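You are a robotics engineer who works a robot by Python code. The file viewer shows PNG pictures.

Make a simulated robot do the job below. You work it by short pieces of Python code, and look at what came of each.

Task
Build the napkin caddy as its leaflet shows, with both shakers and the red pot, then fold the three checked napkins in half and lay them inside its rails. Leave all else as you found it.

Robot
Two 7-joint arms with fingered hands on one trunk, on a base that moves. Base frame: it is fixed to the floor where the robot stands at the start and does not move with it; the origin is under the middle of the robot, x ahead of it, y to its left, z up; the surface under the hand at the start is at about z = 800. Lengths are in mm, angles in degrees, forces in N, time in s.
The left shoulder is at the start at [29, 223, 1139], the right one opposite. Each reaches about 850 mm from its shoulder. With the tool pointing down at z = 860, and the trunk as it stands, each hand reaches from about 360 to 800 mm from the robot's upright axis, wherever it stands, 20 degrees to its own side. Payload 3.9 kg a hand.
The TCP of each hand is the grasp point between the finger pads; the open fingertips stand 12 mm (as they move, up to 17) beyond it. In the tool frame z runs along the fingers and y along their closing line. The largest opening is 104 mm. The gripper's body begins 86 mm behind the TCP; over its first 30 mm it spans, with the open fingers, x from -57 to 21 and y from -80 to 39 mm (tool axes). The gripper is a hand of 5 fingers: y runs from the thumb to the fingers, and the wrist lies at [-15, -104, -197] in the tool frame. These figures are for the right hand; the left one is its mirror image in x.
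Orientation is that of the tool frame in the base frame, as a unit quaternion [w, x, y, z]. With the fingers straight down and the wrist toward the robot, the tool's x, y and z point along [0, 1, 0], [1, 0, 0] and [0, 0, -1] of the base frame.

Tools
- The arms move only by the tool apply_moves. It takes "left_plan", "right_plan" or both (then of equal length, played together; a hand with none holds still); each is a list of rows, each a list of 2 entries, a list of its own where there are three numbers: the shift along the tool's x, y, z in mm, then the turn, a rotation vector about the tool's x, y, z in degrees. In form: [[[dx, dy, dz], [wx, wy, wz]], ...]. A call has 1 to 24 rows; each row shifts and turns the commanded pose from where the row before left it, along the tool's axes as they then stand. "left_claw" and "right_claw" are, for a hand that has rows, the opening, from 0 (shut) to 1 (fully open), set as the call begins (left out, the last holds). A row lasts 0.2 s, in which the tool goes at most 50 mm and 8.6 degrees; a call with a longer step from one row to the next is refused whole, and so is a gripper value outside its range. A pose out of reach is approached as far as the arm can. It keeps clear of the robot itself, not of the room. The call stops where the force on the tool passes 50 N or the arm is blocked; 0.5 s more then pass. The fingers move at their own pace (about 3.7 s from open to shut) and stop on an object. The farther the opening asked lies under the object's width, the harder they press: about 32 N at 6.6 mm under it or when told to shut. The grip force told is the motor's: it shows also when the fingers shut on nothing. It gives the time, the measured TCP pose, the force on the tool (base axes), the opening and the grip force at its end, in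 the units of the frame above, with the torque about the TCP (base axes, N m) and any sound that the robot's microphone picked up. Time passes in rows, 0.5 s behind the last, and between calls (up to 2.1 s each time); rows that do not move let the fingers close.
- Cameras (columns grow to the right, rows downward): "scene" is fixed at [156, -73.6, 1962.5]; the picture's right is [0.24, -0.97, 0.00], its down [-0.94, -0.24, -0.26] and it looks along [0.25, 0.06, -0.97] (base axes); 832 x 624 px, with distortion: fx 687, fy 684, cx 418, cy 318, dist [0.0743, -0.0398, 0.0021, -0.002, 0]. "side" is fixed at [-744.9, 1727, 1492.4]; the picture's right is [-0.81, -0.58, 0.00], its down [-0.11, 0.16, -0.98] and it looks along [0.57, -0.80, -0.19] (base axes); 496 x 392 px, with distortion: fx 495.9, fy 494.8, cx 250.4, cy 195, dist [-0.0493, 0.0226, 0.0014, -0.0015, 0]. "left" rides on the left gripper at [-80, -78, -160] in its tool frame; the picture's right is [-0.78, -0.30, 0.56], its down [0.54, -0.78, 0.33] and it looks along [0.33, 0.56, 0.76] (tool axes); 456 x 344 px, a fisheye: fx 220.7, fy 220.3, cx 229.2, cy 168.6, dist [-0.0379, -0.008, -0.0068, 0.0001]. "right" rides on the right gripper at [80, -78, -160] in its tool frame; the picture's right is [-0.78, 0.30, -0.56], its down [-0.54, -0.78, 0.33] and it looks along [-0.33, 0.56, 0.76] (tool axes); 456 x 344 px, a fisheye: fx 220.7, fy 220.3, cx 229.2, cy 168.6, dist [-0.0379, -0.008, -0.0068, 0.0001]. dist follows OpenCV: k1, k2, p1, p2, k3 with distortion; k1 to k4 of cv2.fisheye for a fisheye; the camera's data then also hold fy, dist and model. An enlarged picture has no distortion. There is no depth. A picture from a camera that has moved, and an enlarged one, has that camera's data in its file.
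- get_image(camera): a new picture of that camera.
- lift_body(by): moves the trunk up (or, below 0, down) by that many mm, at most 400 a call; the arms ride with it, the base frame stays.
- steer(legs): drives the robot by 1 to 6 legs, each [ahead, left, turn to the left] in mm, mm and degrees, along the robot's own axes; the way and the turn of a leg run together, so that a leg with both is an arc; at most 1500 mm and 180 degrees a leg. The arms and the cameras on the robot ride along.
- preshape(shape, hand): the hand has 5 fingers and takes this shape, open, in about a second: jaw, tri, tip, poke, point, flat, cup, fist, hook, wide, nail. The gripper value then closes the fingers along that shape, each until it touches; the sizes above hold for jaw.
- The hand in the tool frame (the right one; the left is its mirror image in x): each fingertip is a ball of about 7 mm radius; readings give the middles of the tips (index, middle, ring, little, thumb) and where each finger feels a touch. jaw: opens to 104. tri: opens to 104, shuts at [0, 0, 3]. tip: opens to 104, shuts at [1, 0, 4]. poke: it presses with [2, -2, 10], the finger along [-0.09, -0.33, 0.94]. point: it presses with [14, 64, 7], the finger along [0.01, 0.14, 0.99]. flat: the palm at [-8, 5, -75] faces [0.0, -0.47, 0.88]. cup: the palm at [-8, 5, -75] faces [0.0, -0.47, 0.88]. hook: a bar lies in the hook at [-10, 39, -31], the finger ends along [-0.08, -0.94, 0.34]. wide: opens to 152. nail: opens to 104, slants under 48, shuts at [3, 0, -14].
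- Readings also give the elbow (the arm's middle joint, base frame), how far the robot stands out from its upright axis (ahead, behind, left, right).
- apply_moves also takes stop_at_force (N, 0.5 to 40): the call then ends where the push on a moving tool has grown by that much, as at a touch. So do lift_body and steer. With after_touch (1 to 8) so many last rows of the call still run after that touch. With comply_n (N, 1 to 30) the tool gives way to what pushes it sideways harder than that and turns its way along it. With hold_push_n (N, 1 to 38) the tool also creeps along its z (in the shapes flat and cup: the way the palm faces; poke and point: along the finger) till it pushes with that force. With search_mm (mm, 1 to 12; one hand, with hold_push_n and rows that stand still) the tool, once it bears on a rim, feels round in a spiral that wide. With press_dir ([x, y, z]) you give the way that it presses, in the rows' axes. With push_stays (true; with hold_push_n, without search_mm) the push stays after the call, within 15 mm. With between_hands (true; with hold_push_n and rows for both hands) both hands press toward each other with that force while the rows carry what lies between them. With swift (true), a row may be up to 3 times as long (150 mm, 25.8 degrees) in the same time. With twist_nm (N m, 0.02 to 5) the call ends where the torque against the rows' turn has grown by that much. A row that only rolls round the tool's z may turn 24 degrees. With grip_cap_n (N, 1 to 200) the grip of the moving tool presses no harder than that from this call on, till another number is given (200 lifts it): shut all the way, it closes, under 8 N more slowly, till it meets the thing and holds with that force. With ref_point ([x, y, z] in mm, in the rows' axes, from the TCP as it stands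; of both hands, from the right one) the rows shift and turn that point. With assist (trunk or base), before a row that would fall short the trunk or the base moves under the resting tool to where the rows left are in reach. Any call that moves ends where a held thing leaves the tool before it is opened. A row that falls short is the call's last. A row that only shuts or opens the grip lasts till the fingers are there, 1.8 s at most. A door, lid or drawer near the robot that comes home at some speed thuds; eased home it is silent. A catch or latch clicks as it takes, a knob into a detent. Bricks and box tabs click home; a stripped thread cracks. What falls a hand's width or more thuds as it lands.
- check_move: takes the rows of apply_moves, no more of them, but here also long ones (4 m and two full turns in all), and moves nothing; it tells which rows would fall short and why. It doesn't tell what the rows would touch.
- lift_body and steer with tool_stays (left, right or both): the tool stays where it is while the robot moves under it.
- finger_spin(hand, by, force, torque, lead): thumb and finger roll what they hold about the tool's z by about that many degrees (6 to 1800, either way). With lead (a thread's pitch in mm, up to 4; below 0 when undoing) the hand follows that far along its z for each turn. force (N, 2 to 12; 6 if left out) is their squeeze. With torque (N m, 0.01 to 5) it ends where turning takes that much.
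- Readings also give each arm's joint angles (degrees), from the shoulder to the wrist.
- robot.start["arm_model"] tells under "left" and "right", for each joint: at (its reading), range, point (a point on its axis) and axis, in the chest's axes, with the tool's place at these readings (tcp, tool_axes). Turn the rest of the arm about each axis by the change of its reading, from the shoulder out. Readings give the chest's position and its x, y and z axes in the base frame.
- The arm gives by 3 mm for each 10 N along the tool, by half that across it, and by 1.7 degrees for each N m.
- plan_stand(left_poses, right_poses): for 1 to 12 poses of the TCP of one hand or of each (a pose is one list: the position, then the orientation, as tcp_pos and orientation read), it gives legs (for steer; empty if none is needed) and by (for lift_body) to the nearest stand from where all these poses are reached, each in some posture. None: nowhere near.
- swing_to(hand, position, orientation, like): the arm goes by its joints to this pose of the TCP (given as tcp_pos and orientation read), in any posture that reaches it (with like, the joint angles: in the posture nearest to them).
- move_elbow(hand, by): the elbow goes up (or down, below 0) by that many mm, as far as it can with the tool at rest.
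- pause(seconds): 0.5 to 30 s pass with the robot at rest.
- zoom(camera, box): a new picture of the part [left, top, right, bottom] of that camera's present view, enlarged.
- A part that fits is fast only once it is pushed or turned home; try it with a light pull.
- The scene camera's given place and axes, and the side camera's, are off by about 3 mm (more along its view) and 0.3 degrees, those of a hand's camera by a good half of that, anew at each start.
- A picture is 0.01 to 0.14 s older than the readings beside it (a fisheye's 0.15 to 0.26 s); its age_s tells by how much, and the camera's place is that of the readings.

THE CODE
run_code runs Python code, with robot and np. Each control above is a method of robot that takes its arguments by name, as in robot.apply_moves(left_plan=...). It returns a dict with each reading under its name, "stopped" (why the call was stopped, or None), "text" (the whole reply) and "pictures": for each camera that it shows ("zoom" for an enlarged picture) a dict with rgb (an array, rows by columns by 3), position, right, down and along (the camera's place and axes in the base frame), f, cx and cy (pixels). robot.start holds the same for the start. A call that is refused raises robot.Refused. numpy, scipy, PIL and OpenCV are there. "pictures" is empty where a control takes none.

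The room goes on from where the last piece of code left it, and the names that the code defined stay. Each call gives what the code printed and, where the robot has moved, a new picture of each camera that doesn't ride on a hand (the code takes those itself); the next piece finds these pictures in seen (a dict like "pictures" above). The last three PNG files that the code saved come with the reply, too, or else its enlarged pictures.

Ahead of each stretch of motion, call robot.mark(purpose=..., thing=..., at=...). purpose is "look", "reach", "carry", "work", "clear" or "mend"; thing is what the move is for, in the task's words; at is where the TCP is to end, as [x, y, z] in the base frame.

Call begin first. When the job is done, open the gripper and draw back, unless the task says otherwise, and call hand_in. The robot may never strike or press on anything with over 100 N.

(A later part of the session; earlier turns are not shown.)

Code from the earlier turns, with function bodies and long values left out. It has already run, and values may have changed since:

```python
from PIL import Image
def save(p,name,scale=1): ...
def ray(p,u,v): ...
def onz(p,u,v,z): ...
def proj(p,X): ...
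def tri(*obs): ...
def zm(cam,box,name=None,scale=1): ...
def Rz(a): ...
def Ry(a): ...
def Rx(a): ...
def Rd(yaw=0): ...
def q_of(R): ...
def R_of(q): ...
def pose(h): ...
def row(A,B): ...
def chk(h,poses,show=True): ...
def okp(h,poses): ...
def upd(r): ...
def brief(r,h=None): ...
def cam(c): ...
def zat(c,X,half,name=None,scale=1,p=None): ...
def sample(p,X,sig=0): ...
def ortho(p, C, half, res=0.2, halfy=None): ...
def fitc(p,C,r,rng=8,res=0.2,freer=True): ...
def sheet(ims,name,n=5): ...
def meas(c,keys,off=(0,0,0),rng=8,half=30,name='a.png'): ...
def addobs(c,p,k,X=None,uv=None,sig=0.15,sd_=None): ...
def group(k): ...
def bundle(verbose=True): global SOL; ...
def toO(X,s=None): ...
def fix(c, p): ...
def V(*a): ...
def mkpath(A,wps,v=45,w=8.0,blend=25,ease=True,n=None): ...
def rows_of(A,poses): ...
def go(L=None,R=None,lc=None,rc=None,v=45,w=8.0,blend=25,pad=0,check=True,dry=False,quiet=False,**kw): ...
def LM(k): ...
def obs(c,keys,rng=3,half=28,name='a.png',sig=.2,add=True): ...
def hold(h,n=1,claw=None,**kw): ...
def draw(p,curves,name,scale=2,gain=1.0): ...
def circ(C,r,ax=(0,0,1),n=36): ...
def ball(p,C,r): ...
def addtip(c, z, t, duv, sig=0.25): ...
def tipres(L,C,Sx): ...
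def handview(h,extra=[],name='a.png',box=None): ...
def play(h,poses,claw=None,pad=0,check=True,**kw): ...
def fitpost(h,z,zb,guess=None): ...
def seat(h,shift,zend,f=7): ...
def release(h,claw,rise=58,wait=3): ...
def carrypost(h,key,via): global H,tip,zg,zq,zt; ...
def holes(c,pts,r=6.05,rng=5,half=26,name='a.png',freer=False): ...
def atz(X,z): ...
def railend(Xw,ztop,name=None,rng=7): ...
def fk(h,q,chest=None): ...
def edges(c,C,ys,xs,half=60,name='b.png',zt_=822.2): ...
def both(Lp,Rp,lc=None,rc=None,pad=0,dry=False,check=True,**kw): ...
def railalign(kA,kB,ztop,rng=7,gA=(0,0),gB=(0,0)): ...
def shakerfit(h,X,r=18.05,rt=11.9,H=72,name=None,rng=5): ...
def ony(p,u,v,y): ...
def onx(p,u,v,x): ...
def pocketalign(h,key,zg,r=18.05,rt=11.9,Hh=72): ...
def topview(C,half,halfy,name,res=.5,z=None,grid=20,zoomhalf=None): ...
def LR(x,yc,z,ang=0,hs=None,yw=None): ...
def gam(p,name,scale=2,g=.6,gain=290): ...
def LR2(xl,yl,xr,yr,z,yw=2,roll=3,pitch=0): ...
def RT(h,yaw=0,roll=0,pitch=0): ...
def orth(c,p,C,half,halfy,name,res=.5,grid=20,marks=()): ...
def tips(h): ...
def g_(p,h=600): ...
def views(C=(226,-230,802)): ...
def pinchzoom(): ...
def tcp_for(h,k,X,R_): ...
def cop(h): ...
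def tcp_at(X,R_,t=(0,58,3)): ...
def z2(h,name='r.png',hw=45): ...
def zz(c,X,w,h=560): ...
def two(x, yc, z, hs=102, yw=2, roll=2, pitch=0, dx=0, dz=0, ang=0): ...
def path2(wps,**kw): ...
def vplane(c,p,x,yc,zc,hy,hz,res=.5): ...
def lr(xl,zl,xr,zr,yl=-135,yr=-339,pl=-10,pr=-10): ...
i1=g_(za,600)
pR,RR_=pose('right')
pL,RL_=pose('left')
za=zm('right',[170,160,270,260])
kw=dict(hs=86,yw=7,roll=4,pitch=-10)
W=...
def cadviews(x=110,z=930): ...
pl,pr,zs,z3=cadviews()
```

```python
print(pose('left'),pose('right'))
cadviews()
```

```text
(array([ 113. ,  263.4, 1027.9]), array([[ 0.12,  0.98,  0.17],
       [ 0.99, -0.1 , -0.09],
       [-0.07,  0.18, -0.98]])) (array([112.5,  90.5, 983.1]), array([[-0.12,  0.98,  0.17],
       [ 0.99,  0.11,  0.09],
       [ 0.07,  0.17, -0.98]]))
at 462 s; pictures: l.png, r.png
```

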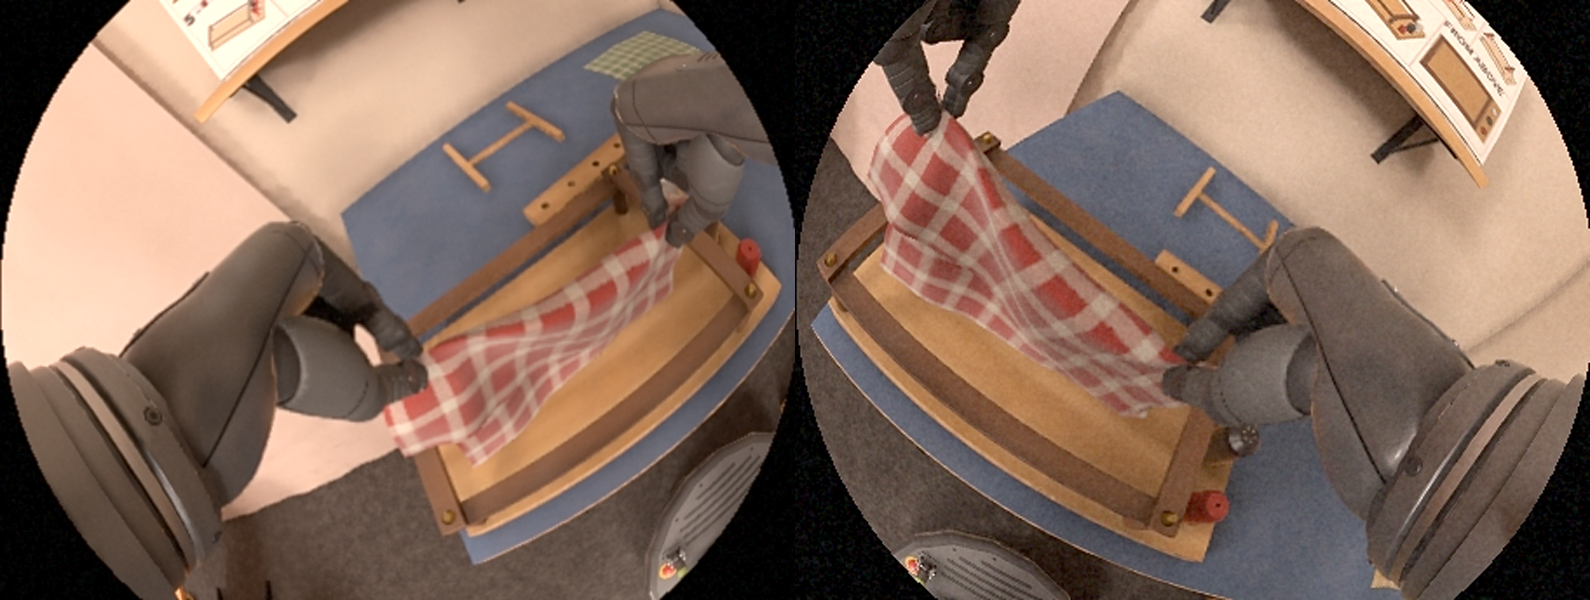

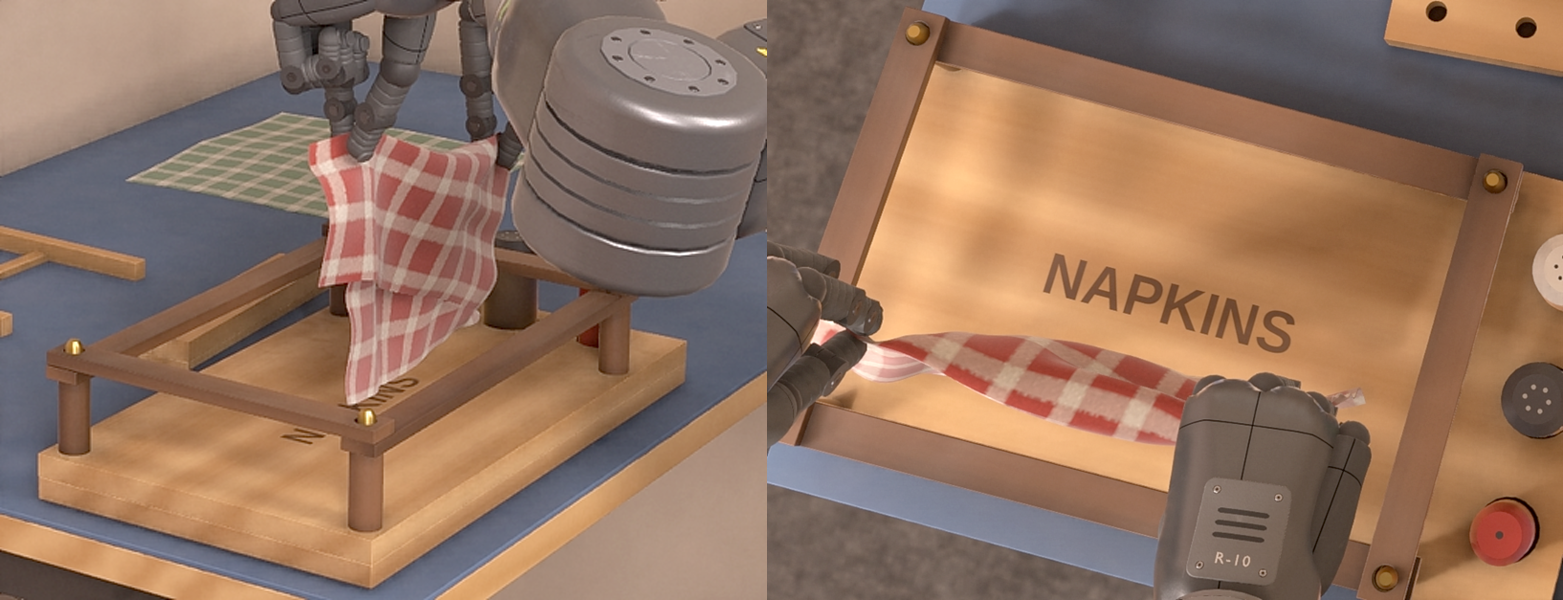

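```python
def tw(xl,zl,xr,zr,yl=264,yr=91,pl=-10,pr=-10):
    return (V(xl,yl,zl),RT('left',-7,4,pl)),(V(xr,yr,zr),RT('right',7,4,pr))
robot.mark(purpose='carry',thing='red checked napkin',at=[185,178,860])
path2([tw(110,982,106,940),tw(122,966,106,930)],v=22,pad=3)
P=cadviews()
```

```text
left pos [121.5, 263.9, 965.8] F [0.5, -0.1, 0.2] T [0.02, 0.09, 0.0] open 0.0 grip 7.6 q [76.9, 79.4, -69.9, 135.5, 54.8, -61.7, 57.2] elbow [-202.0, 541.0, 1118.0]
right pos [106.2, 91.1, 929.5] F [-0.4, -0.2, 0.0] T [0.06, -0.04, 0.01] open 0.0 grip 7.6 q [92.7, 7.8, -94.5, 117.0, 40.1, -94.4, 104.6] elbow [57.0, -245.0, 1125.0]
t 465.0 stopped None base [-302.7, 1.6, 0.8] chest [-311.9, 0.6, 1136.7]
  > left joints allow a turn about the tool's z of: [220.0, -110.0]
  > right joints allow a turn about the tool's z of: [80.0, -80.0]
at 468 s; pictures: scene, side, l.png, r.png
```

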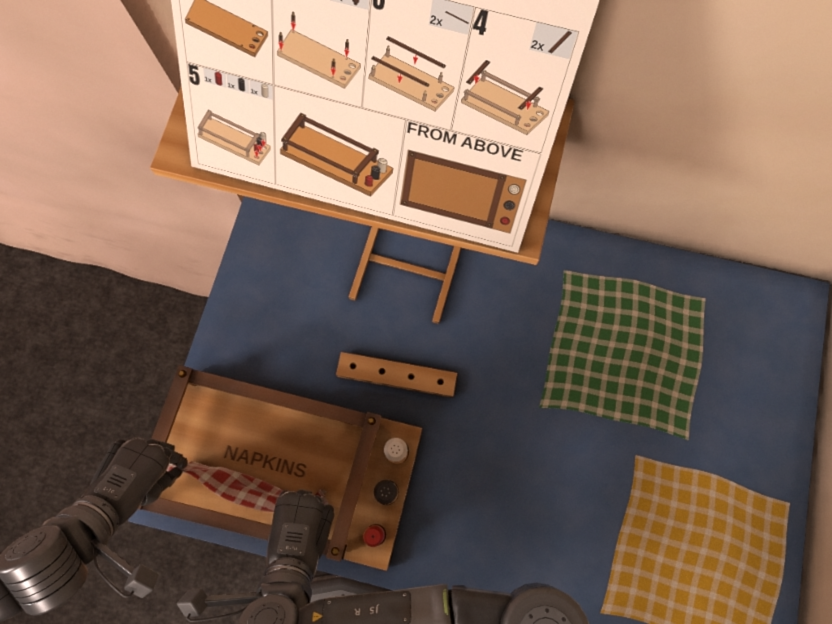

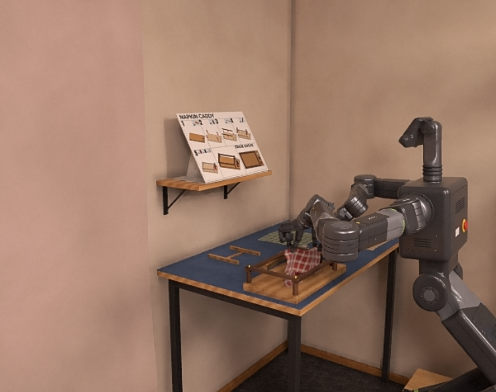

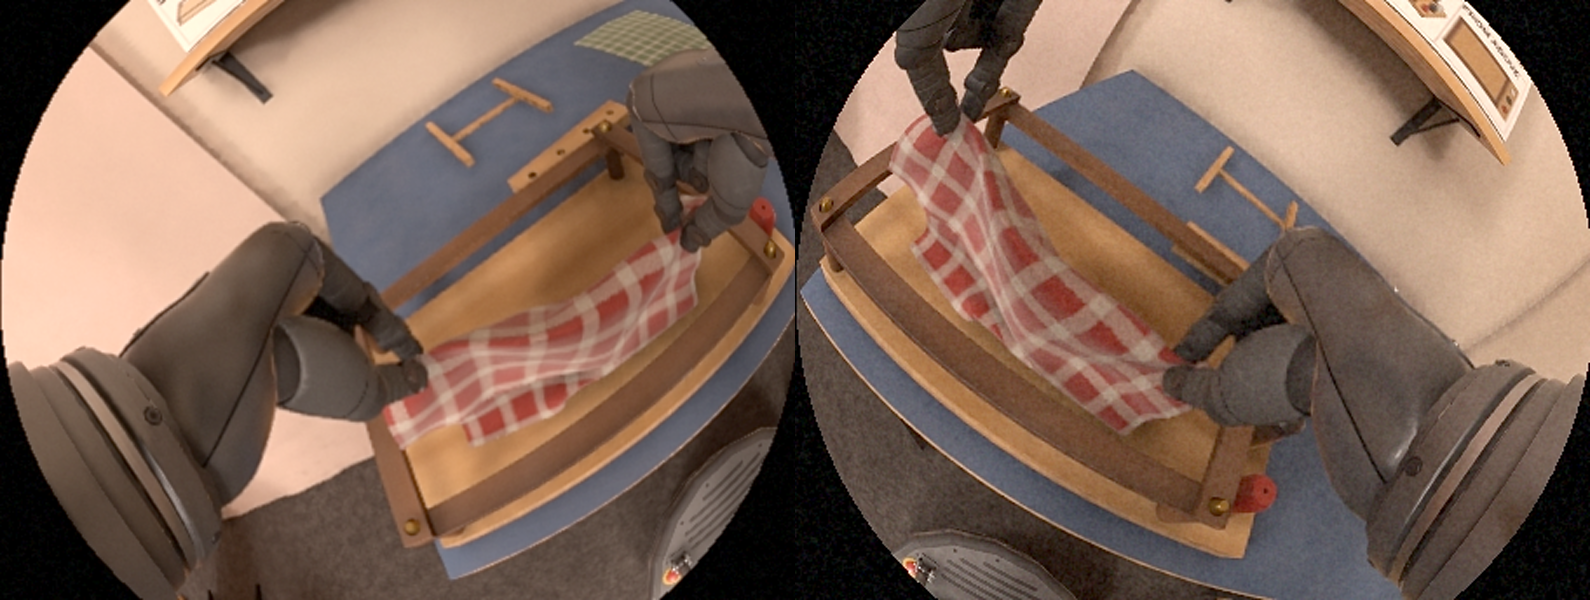

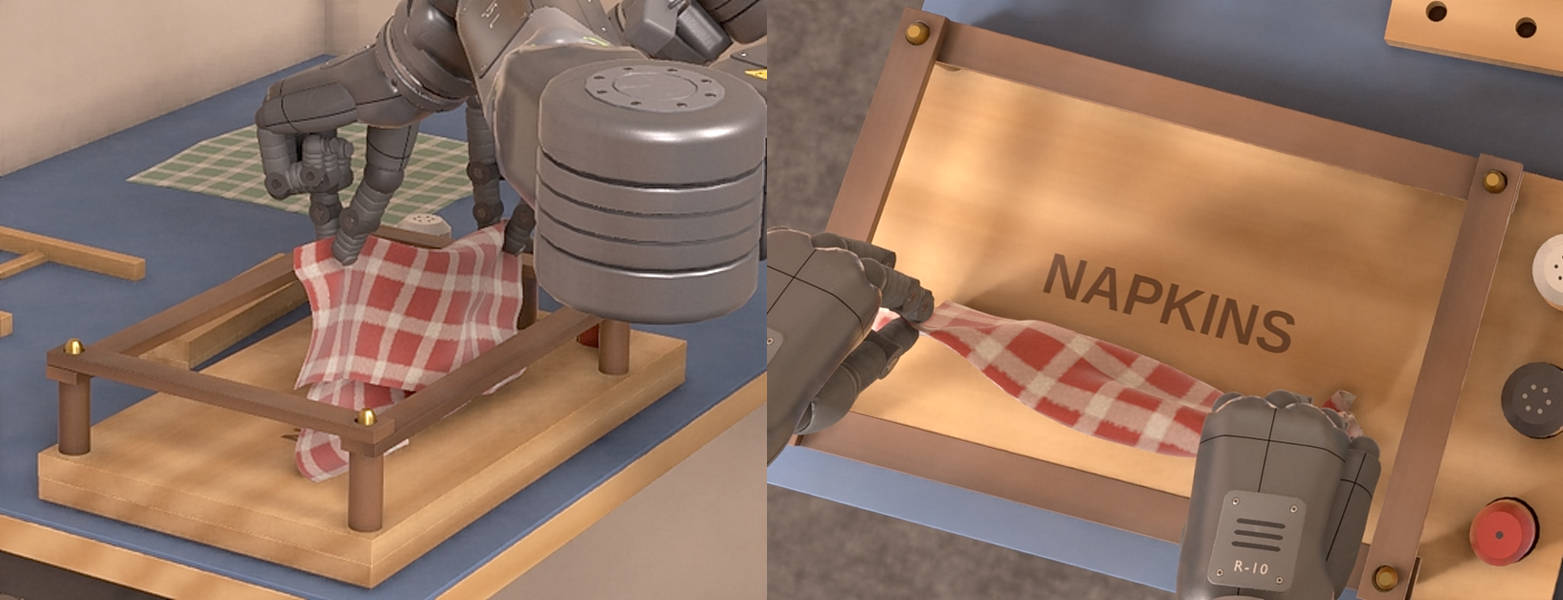

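```python
def cadorth(z=831):
    pl=cam('left'); pr=cam('right')
    i1=orth('left',pl,(158,178,z),120,170,None,res=.45)
    i2=orth('right',pr,(158,178,z),120,170,None,res=.45)
    Image.fromarray(np.hstack([i1,i2])).save('c.png')
cadorth()
a=zz('left',V(100,220,850),90); b=zz('right',V(100,170,850),110)
Image.fromarray(np.hstack([g_(a,700),g_(b,700)])).save('l.png')
```

```text
at 476 s; pictures: c.png, l.png
```

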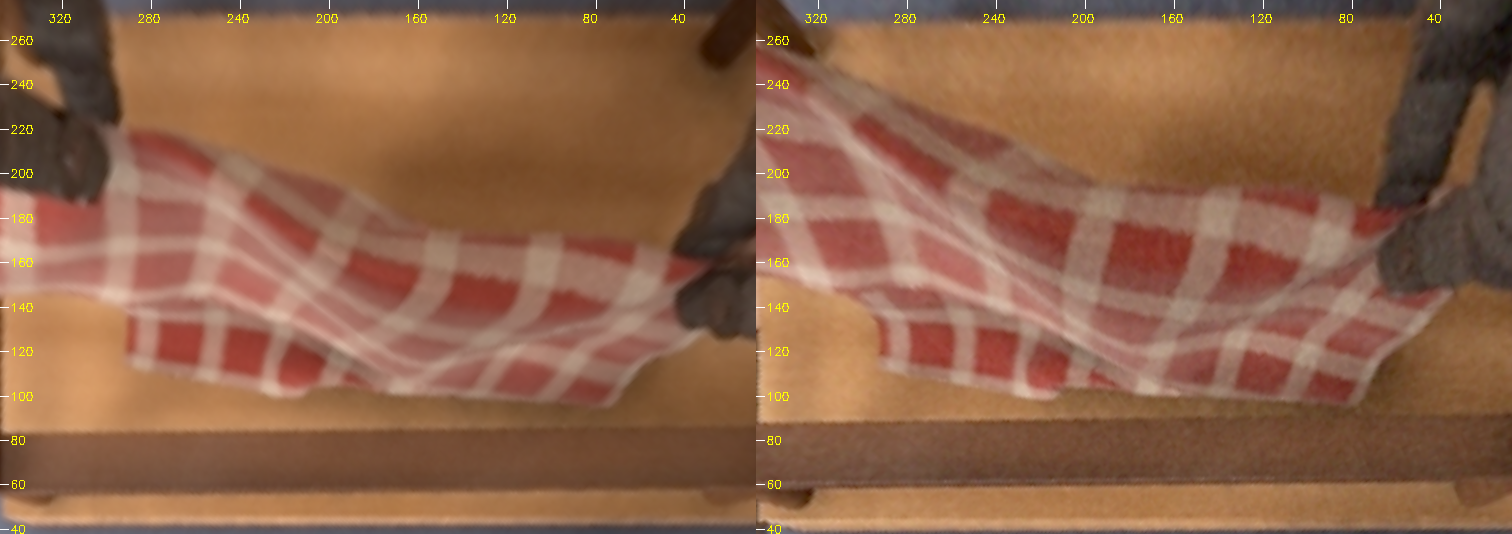

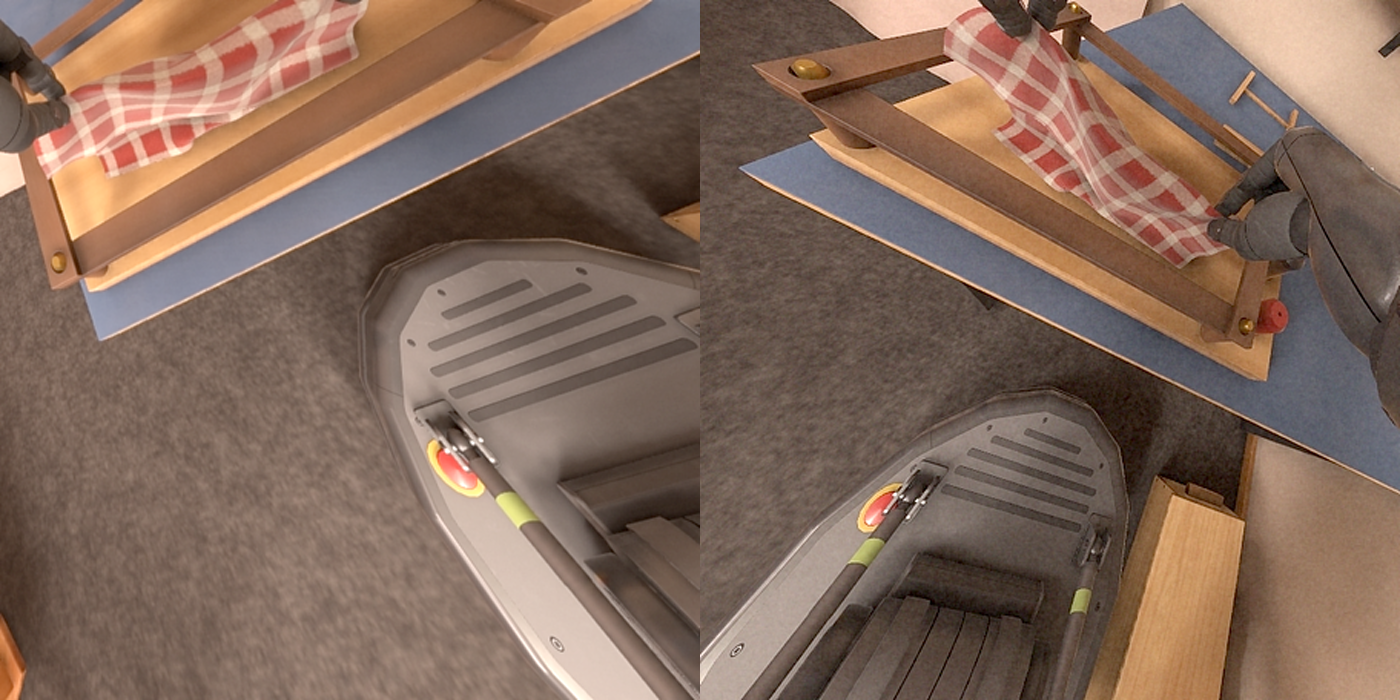

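```python
path2([tw(138,942,110,927),tw(126,916,116,922)],v=16,pad=3)
P=cadviews();cadorth()
```

```text
left pos [126.2, 263.3, 916.6] F [0.4, -0.3, 0.3] T [0.03, 0.09, 0.03] open 0.0 grip 8.3 q [69.8, 78.4, -73.4, 134.0, 44.2, -56.3, 61.1] elbow [-200.0, 540.0, 1105.0]
right pos [116.0, 91.1, 921.9] F [-0.4, -0.5, -0.1] T [0.1, -0.04, 0.03] open 0.0 grip 7.2 q [92.0, 8.3, -95.2, 115.3, 39.1, -92.4, 103.2] elbow [57.0, -248.0, 1121.0]
t 481.0 stopped None base [-302.7, 1.6, 0.8] chest [-311.8, 0.6, 1136.7]
  > left joints allow a turn about the tool's z of: [220.0, -110.0]
  > right joints allow a turn about the tool's z of: [80.0, -70.0]
at 486 s; pictures: scene, side, l.png, r.png, c.png
```

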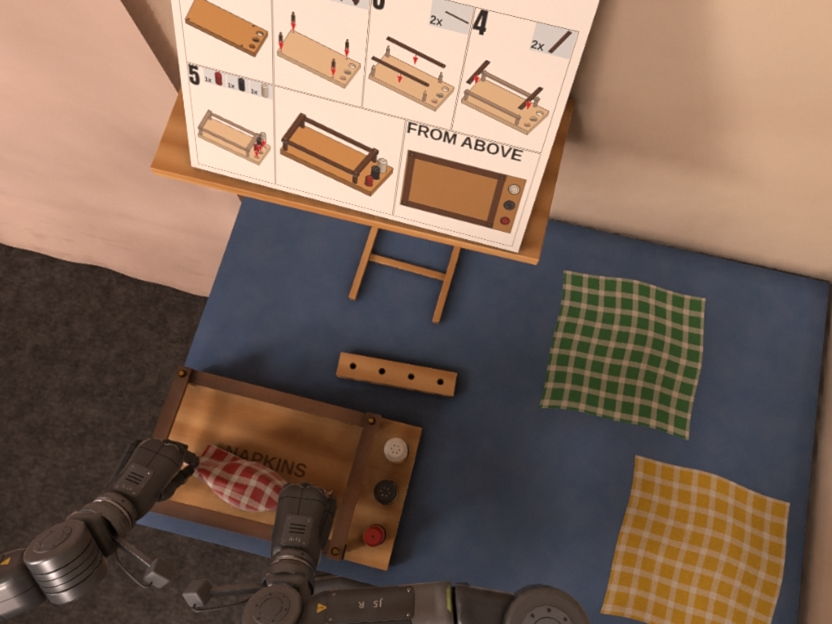

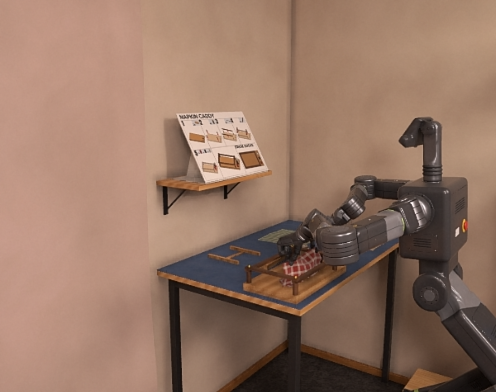

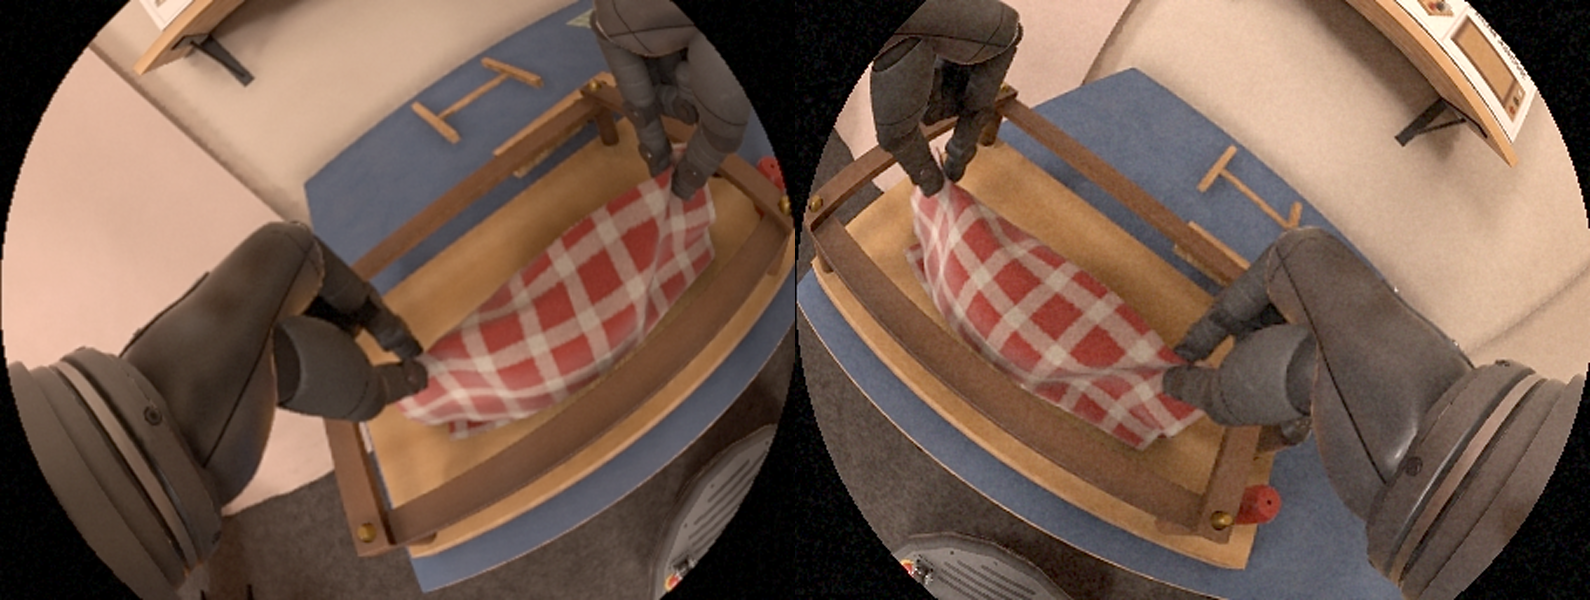

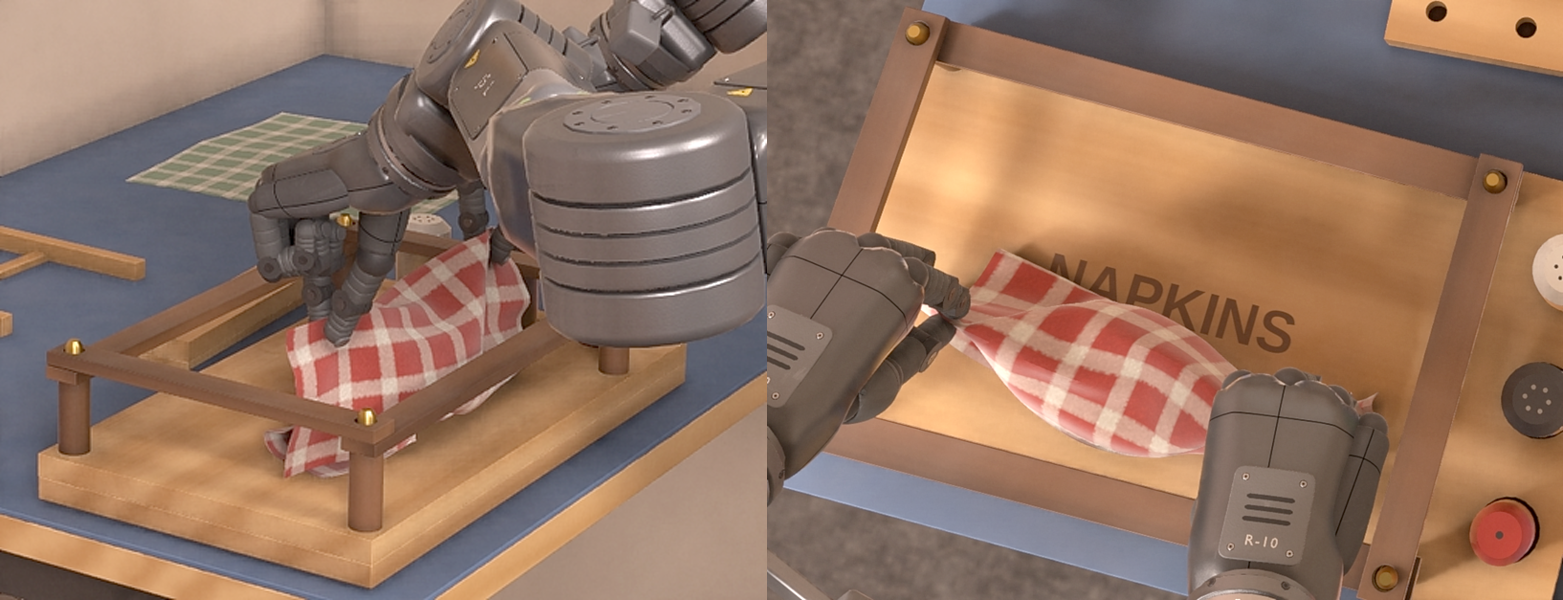

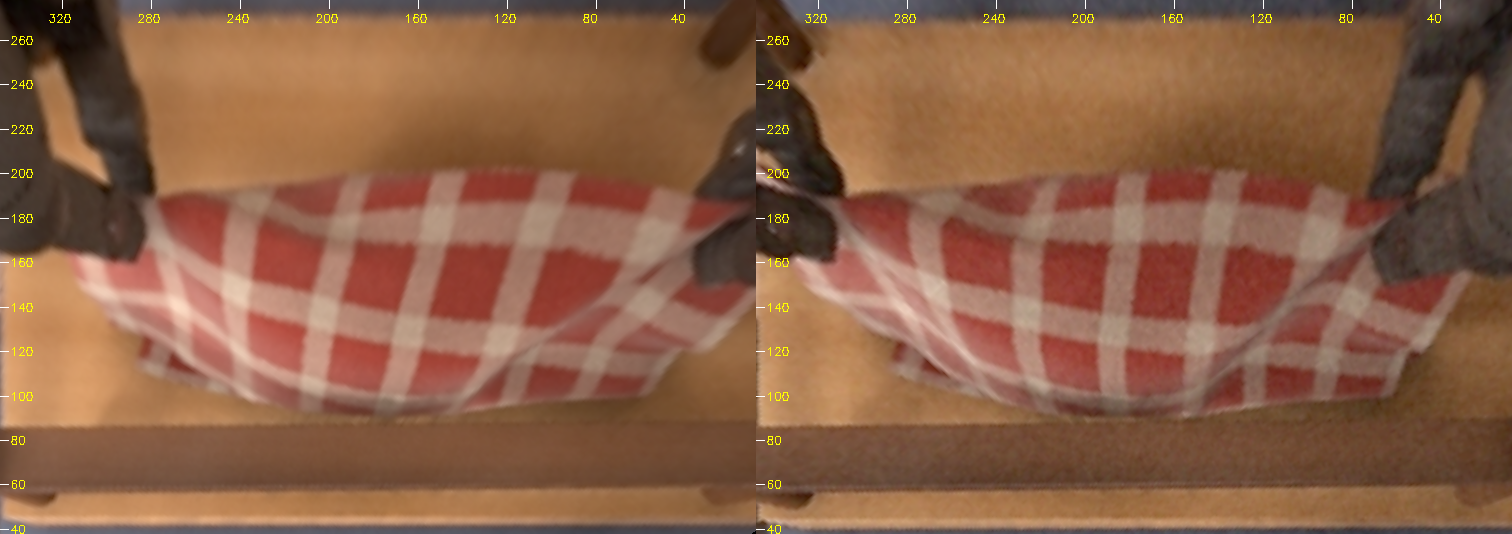

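```python
path2([tw(158,902,146,908,yl=265,yr=90),tw(184,880,172,884,yl=265,yr=89,pl=-12,pr=-12)],v=16,pad=3)
P=cadviews();cadorth()
```

```text
left pos [184.0, 265.5, 879.0] F [0.4, -0.3, 0.6] T [0.05, 0.12, 0.03] open 0.0 grip 8.1 q [66.1, 70.6, -74.9, 121.8, 37.8, -50.5, 60.4] elbow [-164.0, 526.0, 1081.0]
right pos [172.5, 88.7, 884.3] F [-0.7, -0.2, -0.1] T [0.05, -0.08, 0.0] open 0.0 grip 6.6 q [89.0, 9.6, -99.6, 105.9, 32.6, -82.4, 100.2] elbow [54.0, -256.0, 1103.0]
t 491.3 stopped None base [-302.7, 1.6, 0.8] chest [-311.8, 0.5, 1137.8]
  > left joints allow a turn about the tool's z of: [30.0, -120.0]
  > right joints allow a turn about the tool's z of: [100.0, -70.0]
at 497 s; pictures: scene, side, l.png, r.png, c.png
```

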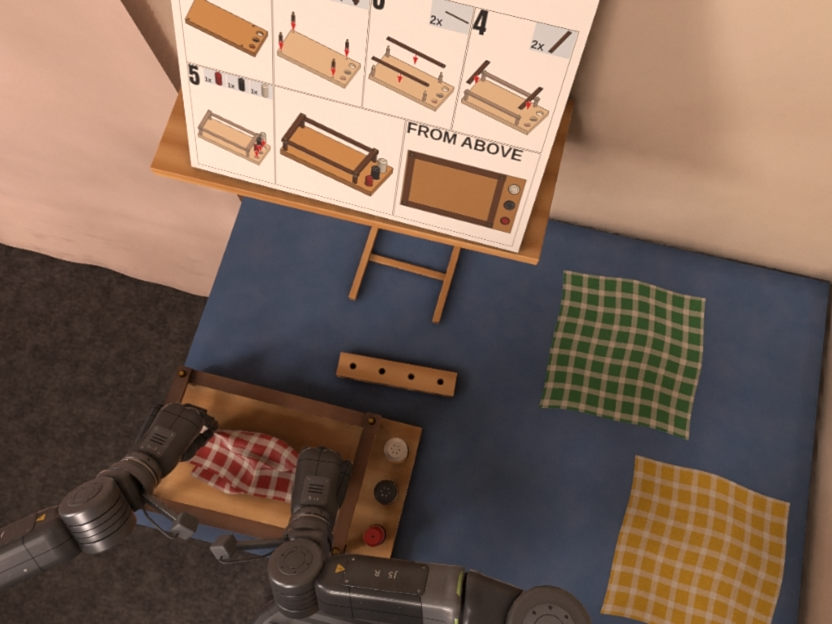

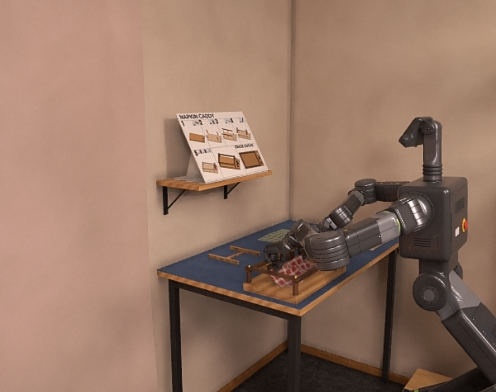

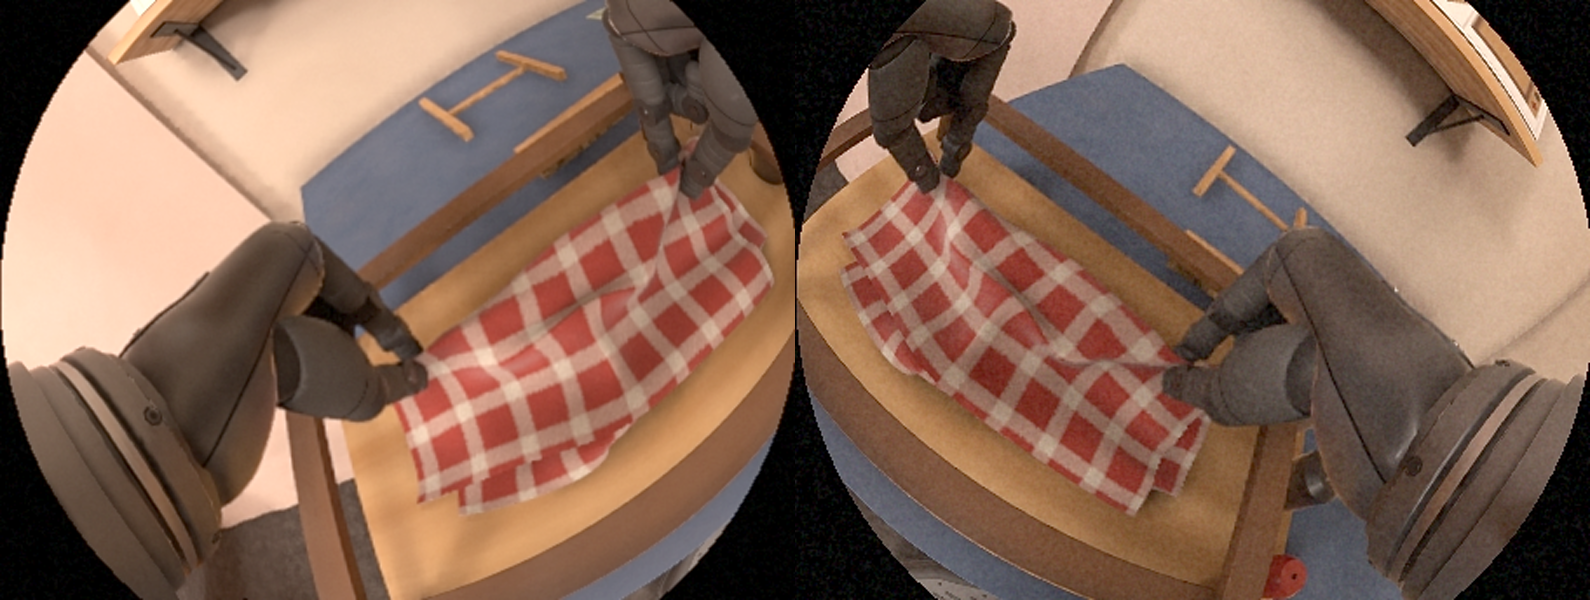

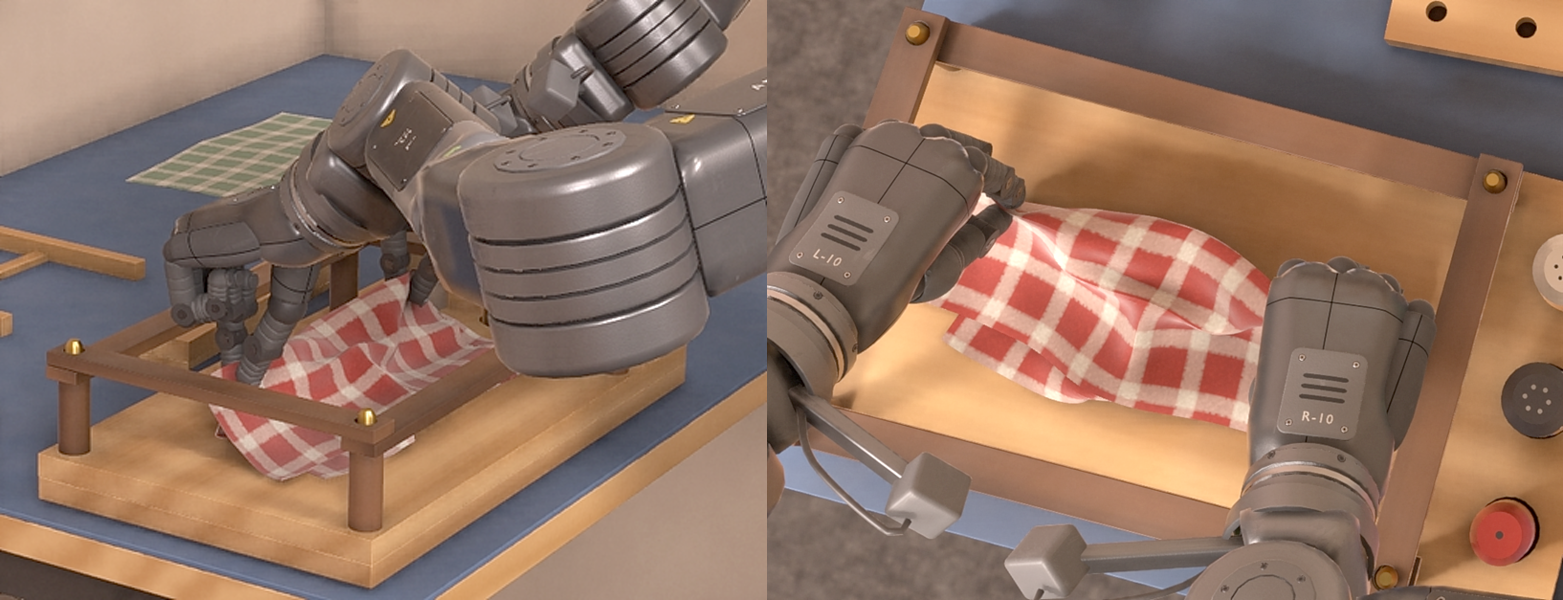

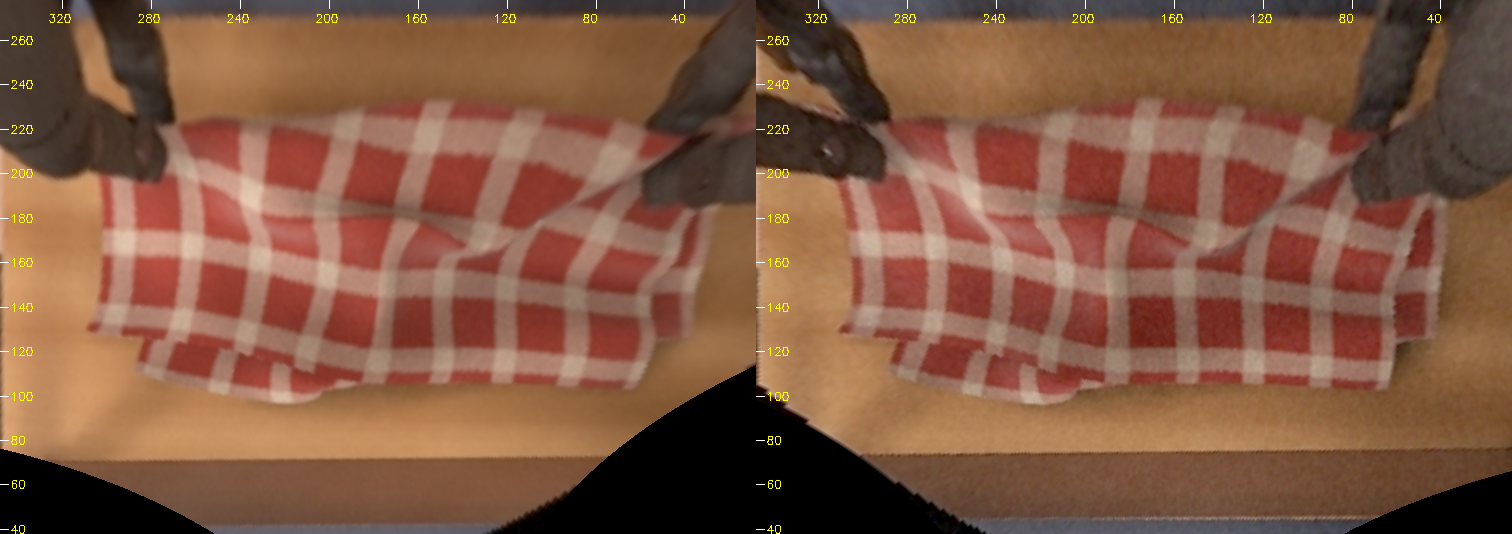

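```python
path2([tw(196,864,187,863,yl=265,yr=90,pl=-13,pr=-13)],v=14,pad=0)
robot.mark(purpose='clear',thing='red checked napkin',at=[205,178,930])
both([pose('left')],[pose('right')],lc=.22,rc=.24,pad=3)
path2([tw(203,876,200,874,yl=265,yr=90,pl=-13,pr=-13),tw(214,896,218,892,yl=266,yr=89,pl=-12,pr=-12),tw(205,945,210,945,yl=275,yr=70,pl=-8,pr=-8)],v=20,pad=3)
P=cadviews();cadorth()
```

```text
left pos [196.6, 264.9, 864.1] F [0.5, -0.1, 0.3] T [0.02, 0.1, 0.01] open 0.0 grip 8.4 q [64.1, 68.6, -75.1, 118.9, 34.0, -48.5, 61.9] elbow [-157.0, 521.0, 1071.0]
right pos [187.0, 89.8, 862.4] F [-0.4, -0.5, 0.1] T [0.09, -0.04, 0.03] open 0.0 grip 7.1 q [86.5, 9.2, -101.3, 102.5, 28.7, -79.6, 100.3] elbow [53.0, -254.0, 1089.0]
t 498.3 stopped None base [-302.7, 1.6, 0.8] chest [-311.7, 0.4, 1137.8]
  > left joints allow a turn about the tool's z of: [30.0, -120.0]
  > right joints allow a turn about the tool's z of: [100.0, -80.0]
left pos [196.3, 264.7, 864.3] F [0.5, -0.1, 0.2] T [0.01, 0.09, 0.02] open 22.6 grip 0.1 q [64.1, 68.6, -75.1, 119.1, 34.0, -48.6, 62.0] elbow [-158.0, 521.0, 1071.0]
right pos [187.1, 90.0, 862.4] F [-0.4, -0.6, 0.2] T [0.09, -0.04, 0.04] open 27.0 grip 0.1 q [86.5, 9.2, -101.3, 102.4, 28.7, -79.6, 100.3] elbow [53.0, -253.0, 1089.0]
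t 500.1 stopped None base [-302.7, 1.6, 0.8] chest [-311.6, 0.4, 1137.8]
  > left joints allow a turn about the tool's z of: [30.0, -120.0]
  > right joints allow a turn about the tool's z of: [100.0, -80.0]
[[-0.1, 18.0, 3.8], [9.3, -4.0, -47.7], [25.4, -6.7, -56.4], [37.5, -7.7, -62.0], [0.4, -20.2, 2.6]] [[-0.3, 20.5, 4.1], [-7.5, -3.1, -47.8], [-25.0, -7.5, -54.9], [-35.9, -8.5, -61.7], [0.6, -20.7, 3.7]]
left pos [204.5, 274.8, 945.2] F [0.6, -0.1, 0.4] T [0.02, 0.1, 0.01] open 22.6 grip 0.1 q [77.8, 68.5, -72.8, 116.6, 57.1, -58.8, 48.3] elbow [-145.0, 521.0, 1104.0]
right pos [209.9, 70.0, 945.3] F [-0.5, -0.2, -0.1] T [0.07, -0.07, 0.0] open 27.0 grip 0.0 q [95.4, 13.3, -93.7, 101.2, 45.6, -78.5, 89.4] elbow [53.0, -277.0, 1144.0]
t 502.2 stopped None base [-302.7, 1.6, 0.8] chest [-311.8, 0.3, 1138.9]
  > left joints allow a turn about the tool's z of: [200.0, -130.0]
  > right joints allow a turn about the tool's z of: [120.0, -180.0]
at 502 s; pictures: scene, side, l.png, r.png, c.png
```

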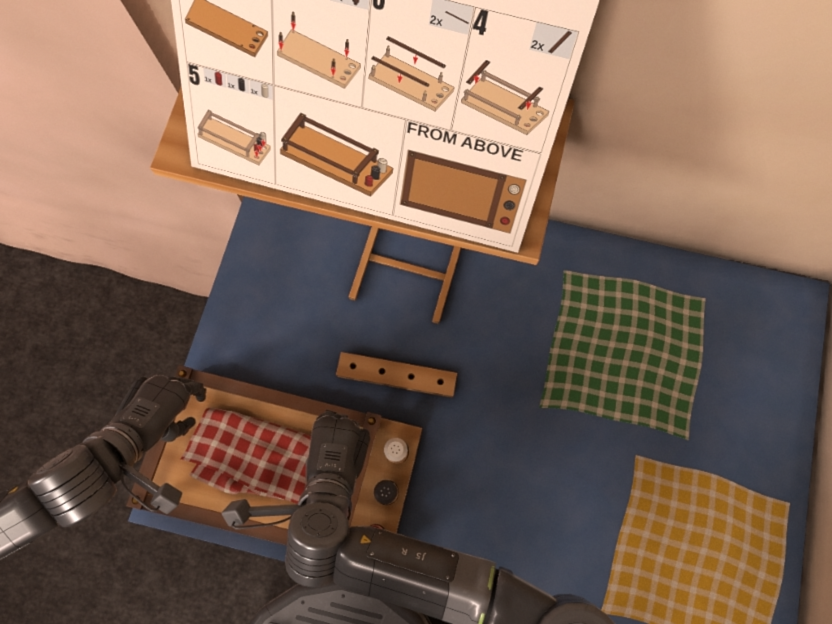

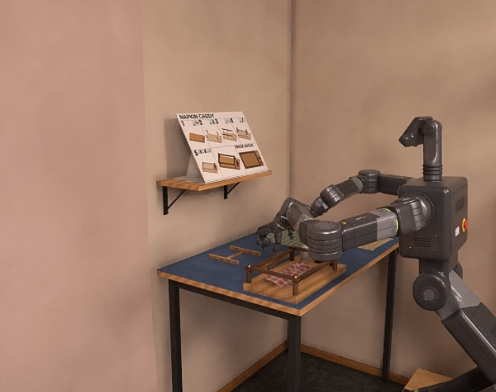

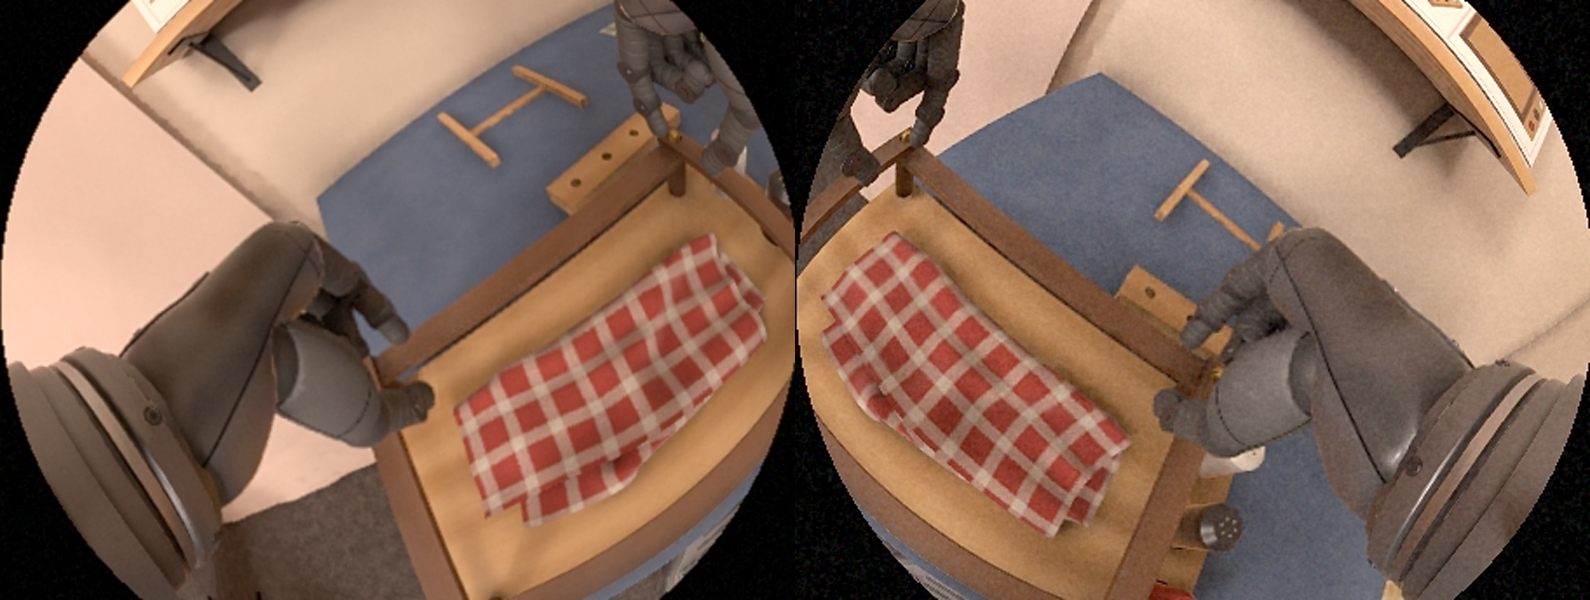

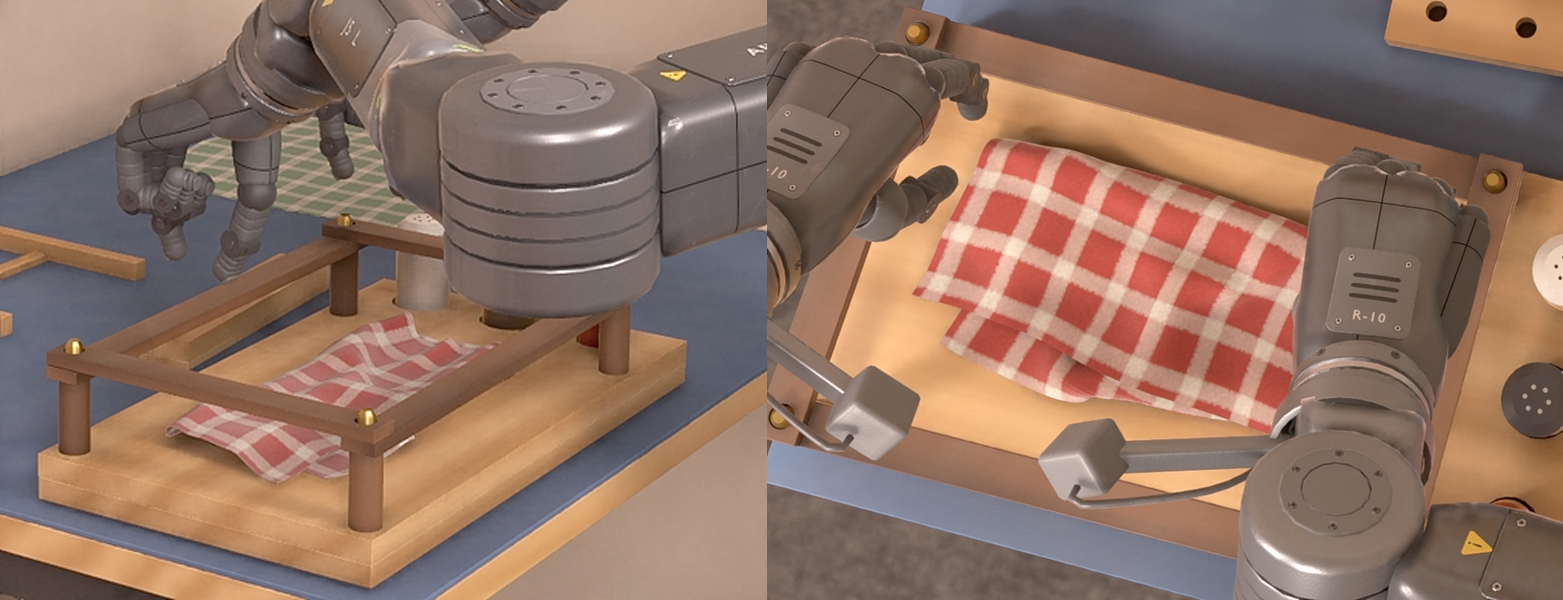

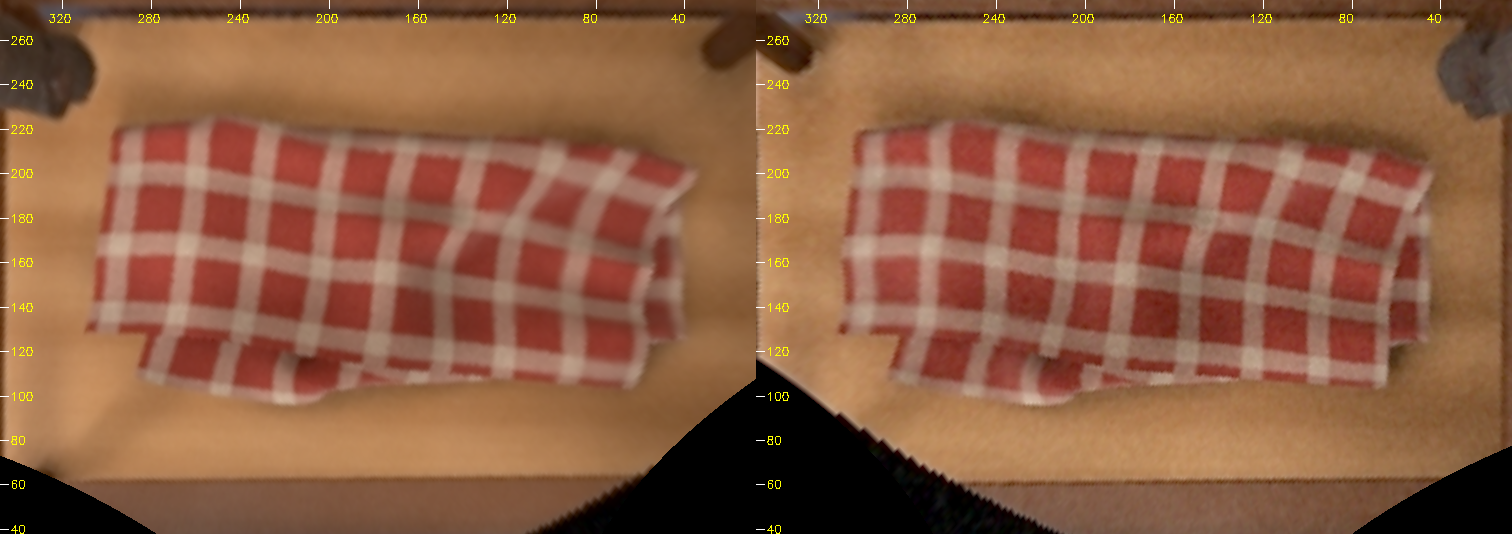

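```python
zs=zat('side',V(165,230,840),30)
Image.fromarray(g_(zs,800)).save('r.png')
def zh(c,box): return zm(c,box)
pl=cam('left');pr=cam('right')
print(proj(fix('left',pl),V(160,60,835)),proj(fix('left',pl),V(160,290,835)),proj(fix('right',pr),V(160,60,835)),proj(fix('right',pr),V(160,290,835)))
a=zm('left',[365,115,455,205]);b=zm('right',[130,225,220,315])
Image.fromarray(np.hstack([g_(a,700),g_(b,700)])).save('l.png')
a=zm('left',[250,215,350,315]);b=zm('right',[0,125,110,235])
Image.fromarray(np.hstack([g_(a,700),g_(b,700)])).save('c.png')
```

```text
[[417.84 160.56]] [[280.76 269.06]] [[169.84 273.  ]] [[ 34.01 162.15]]
at 502 s; pictures: r.png, l.png, c.png
```

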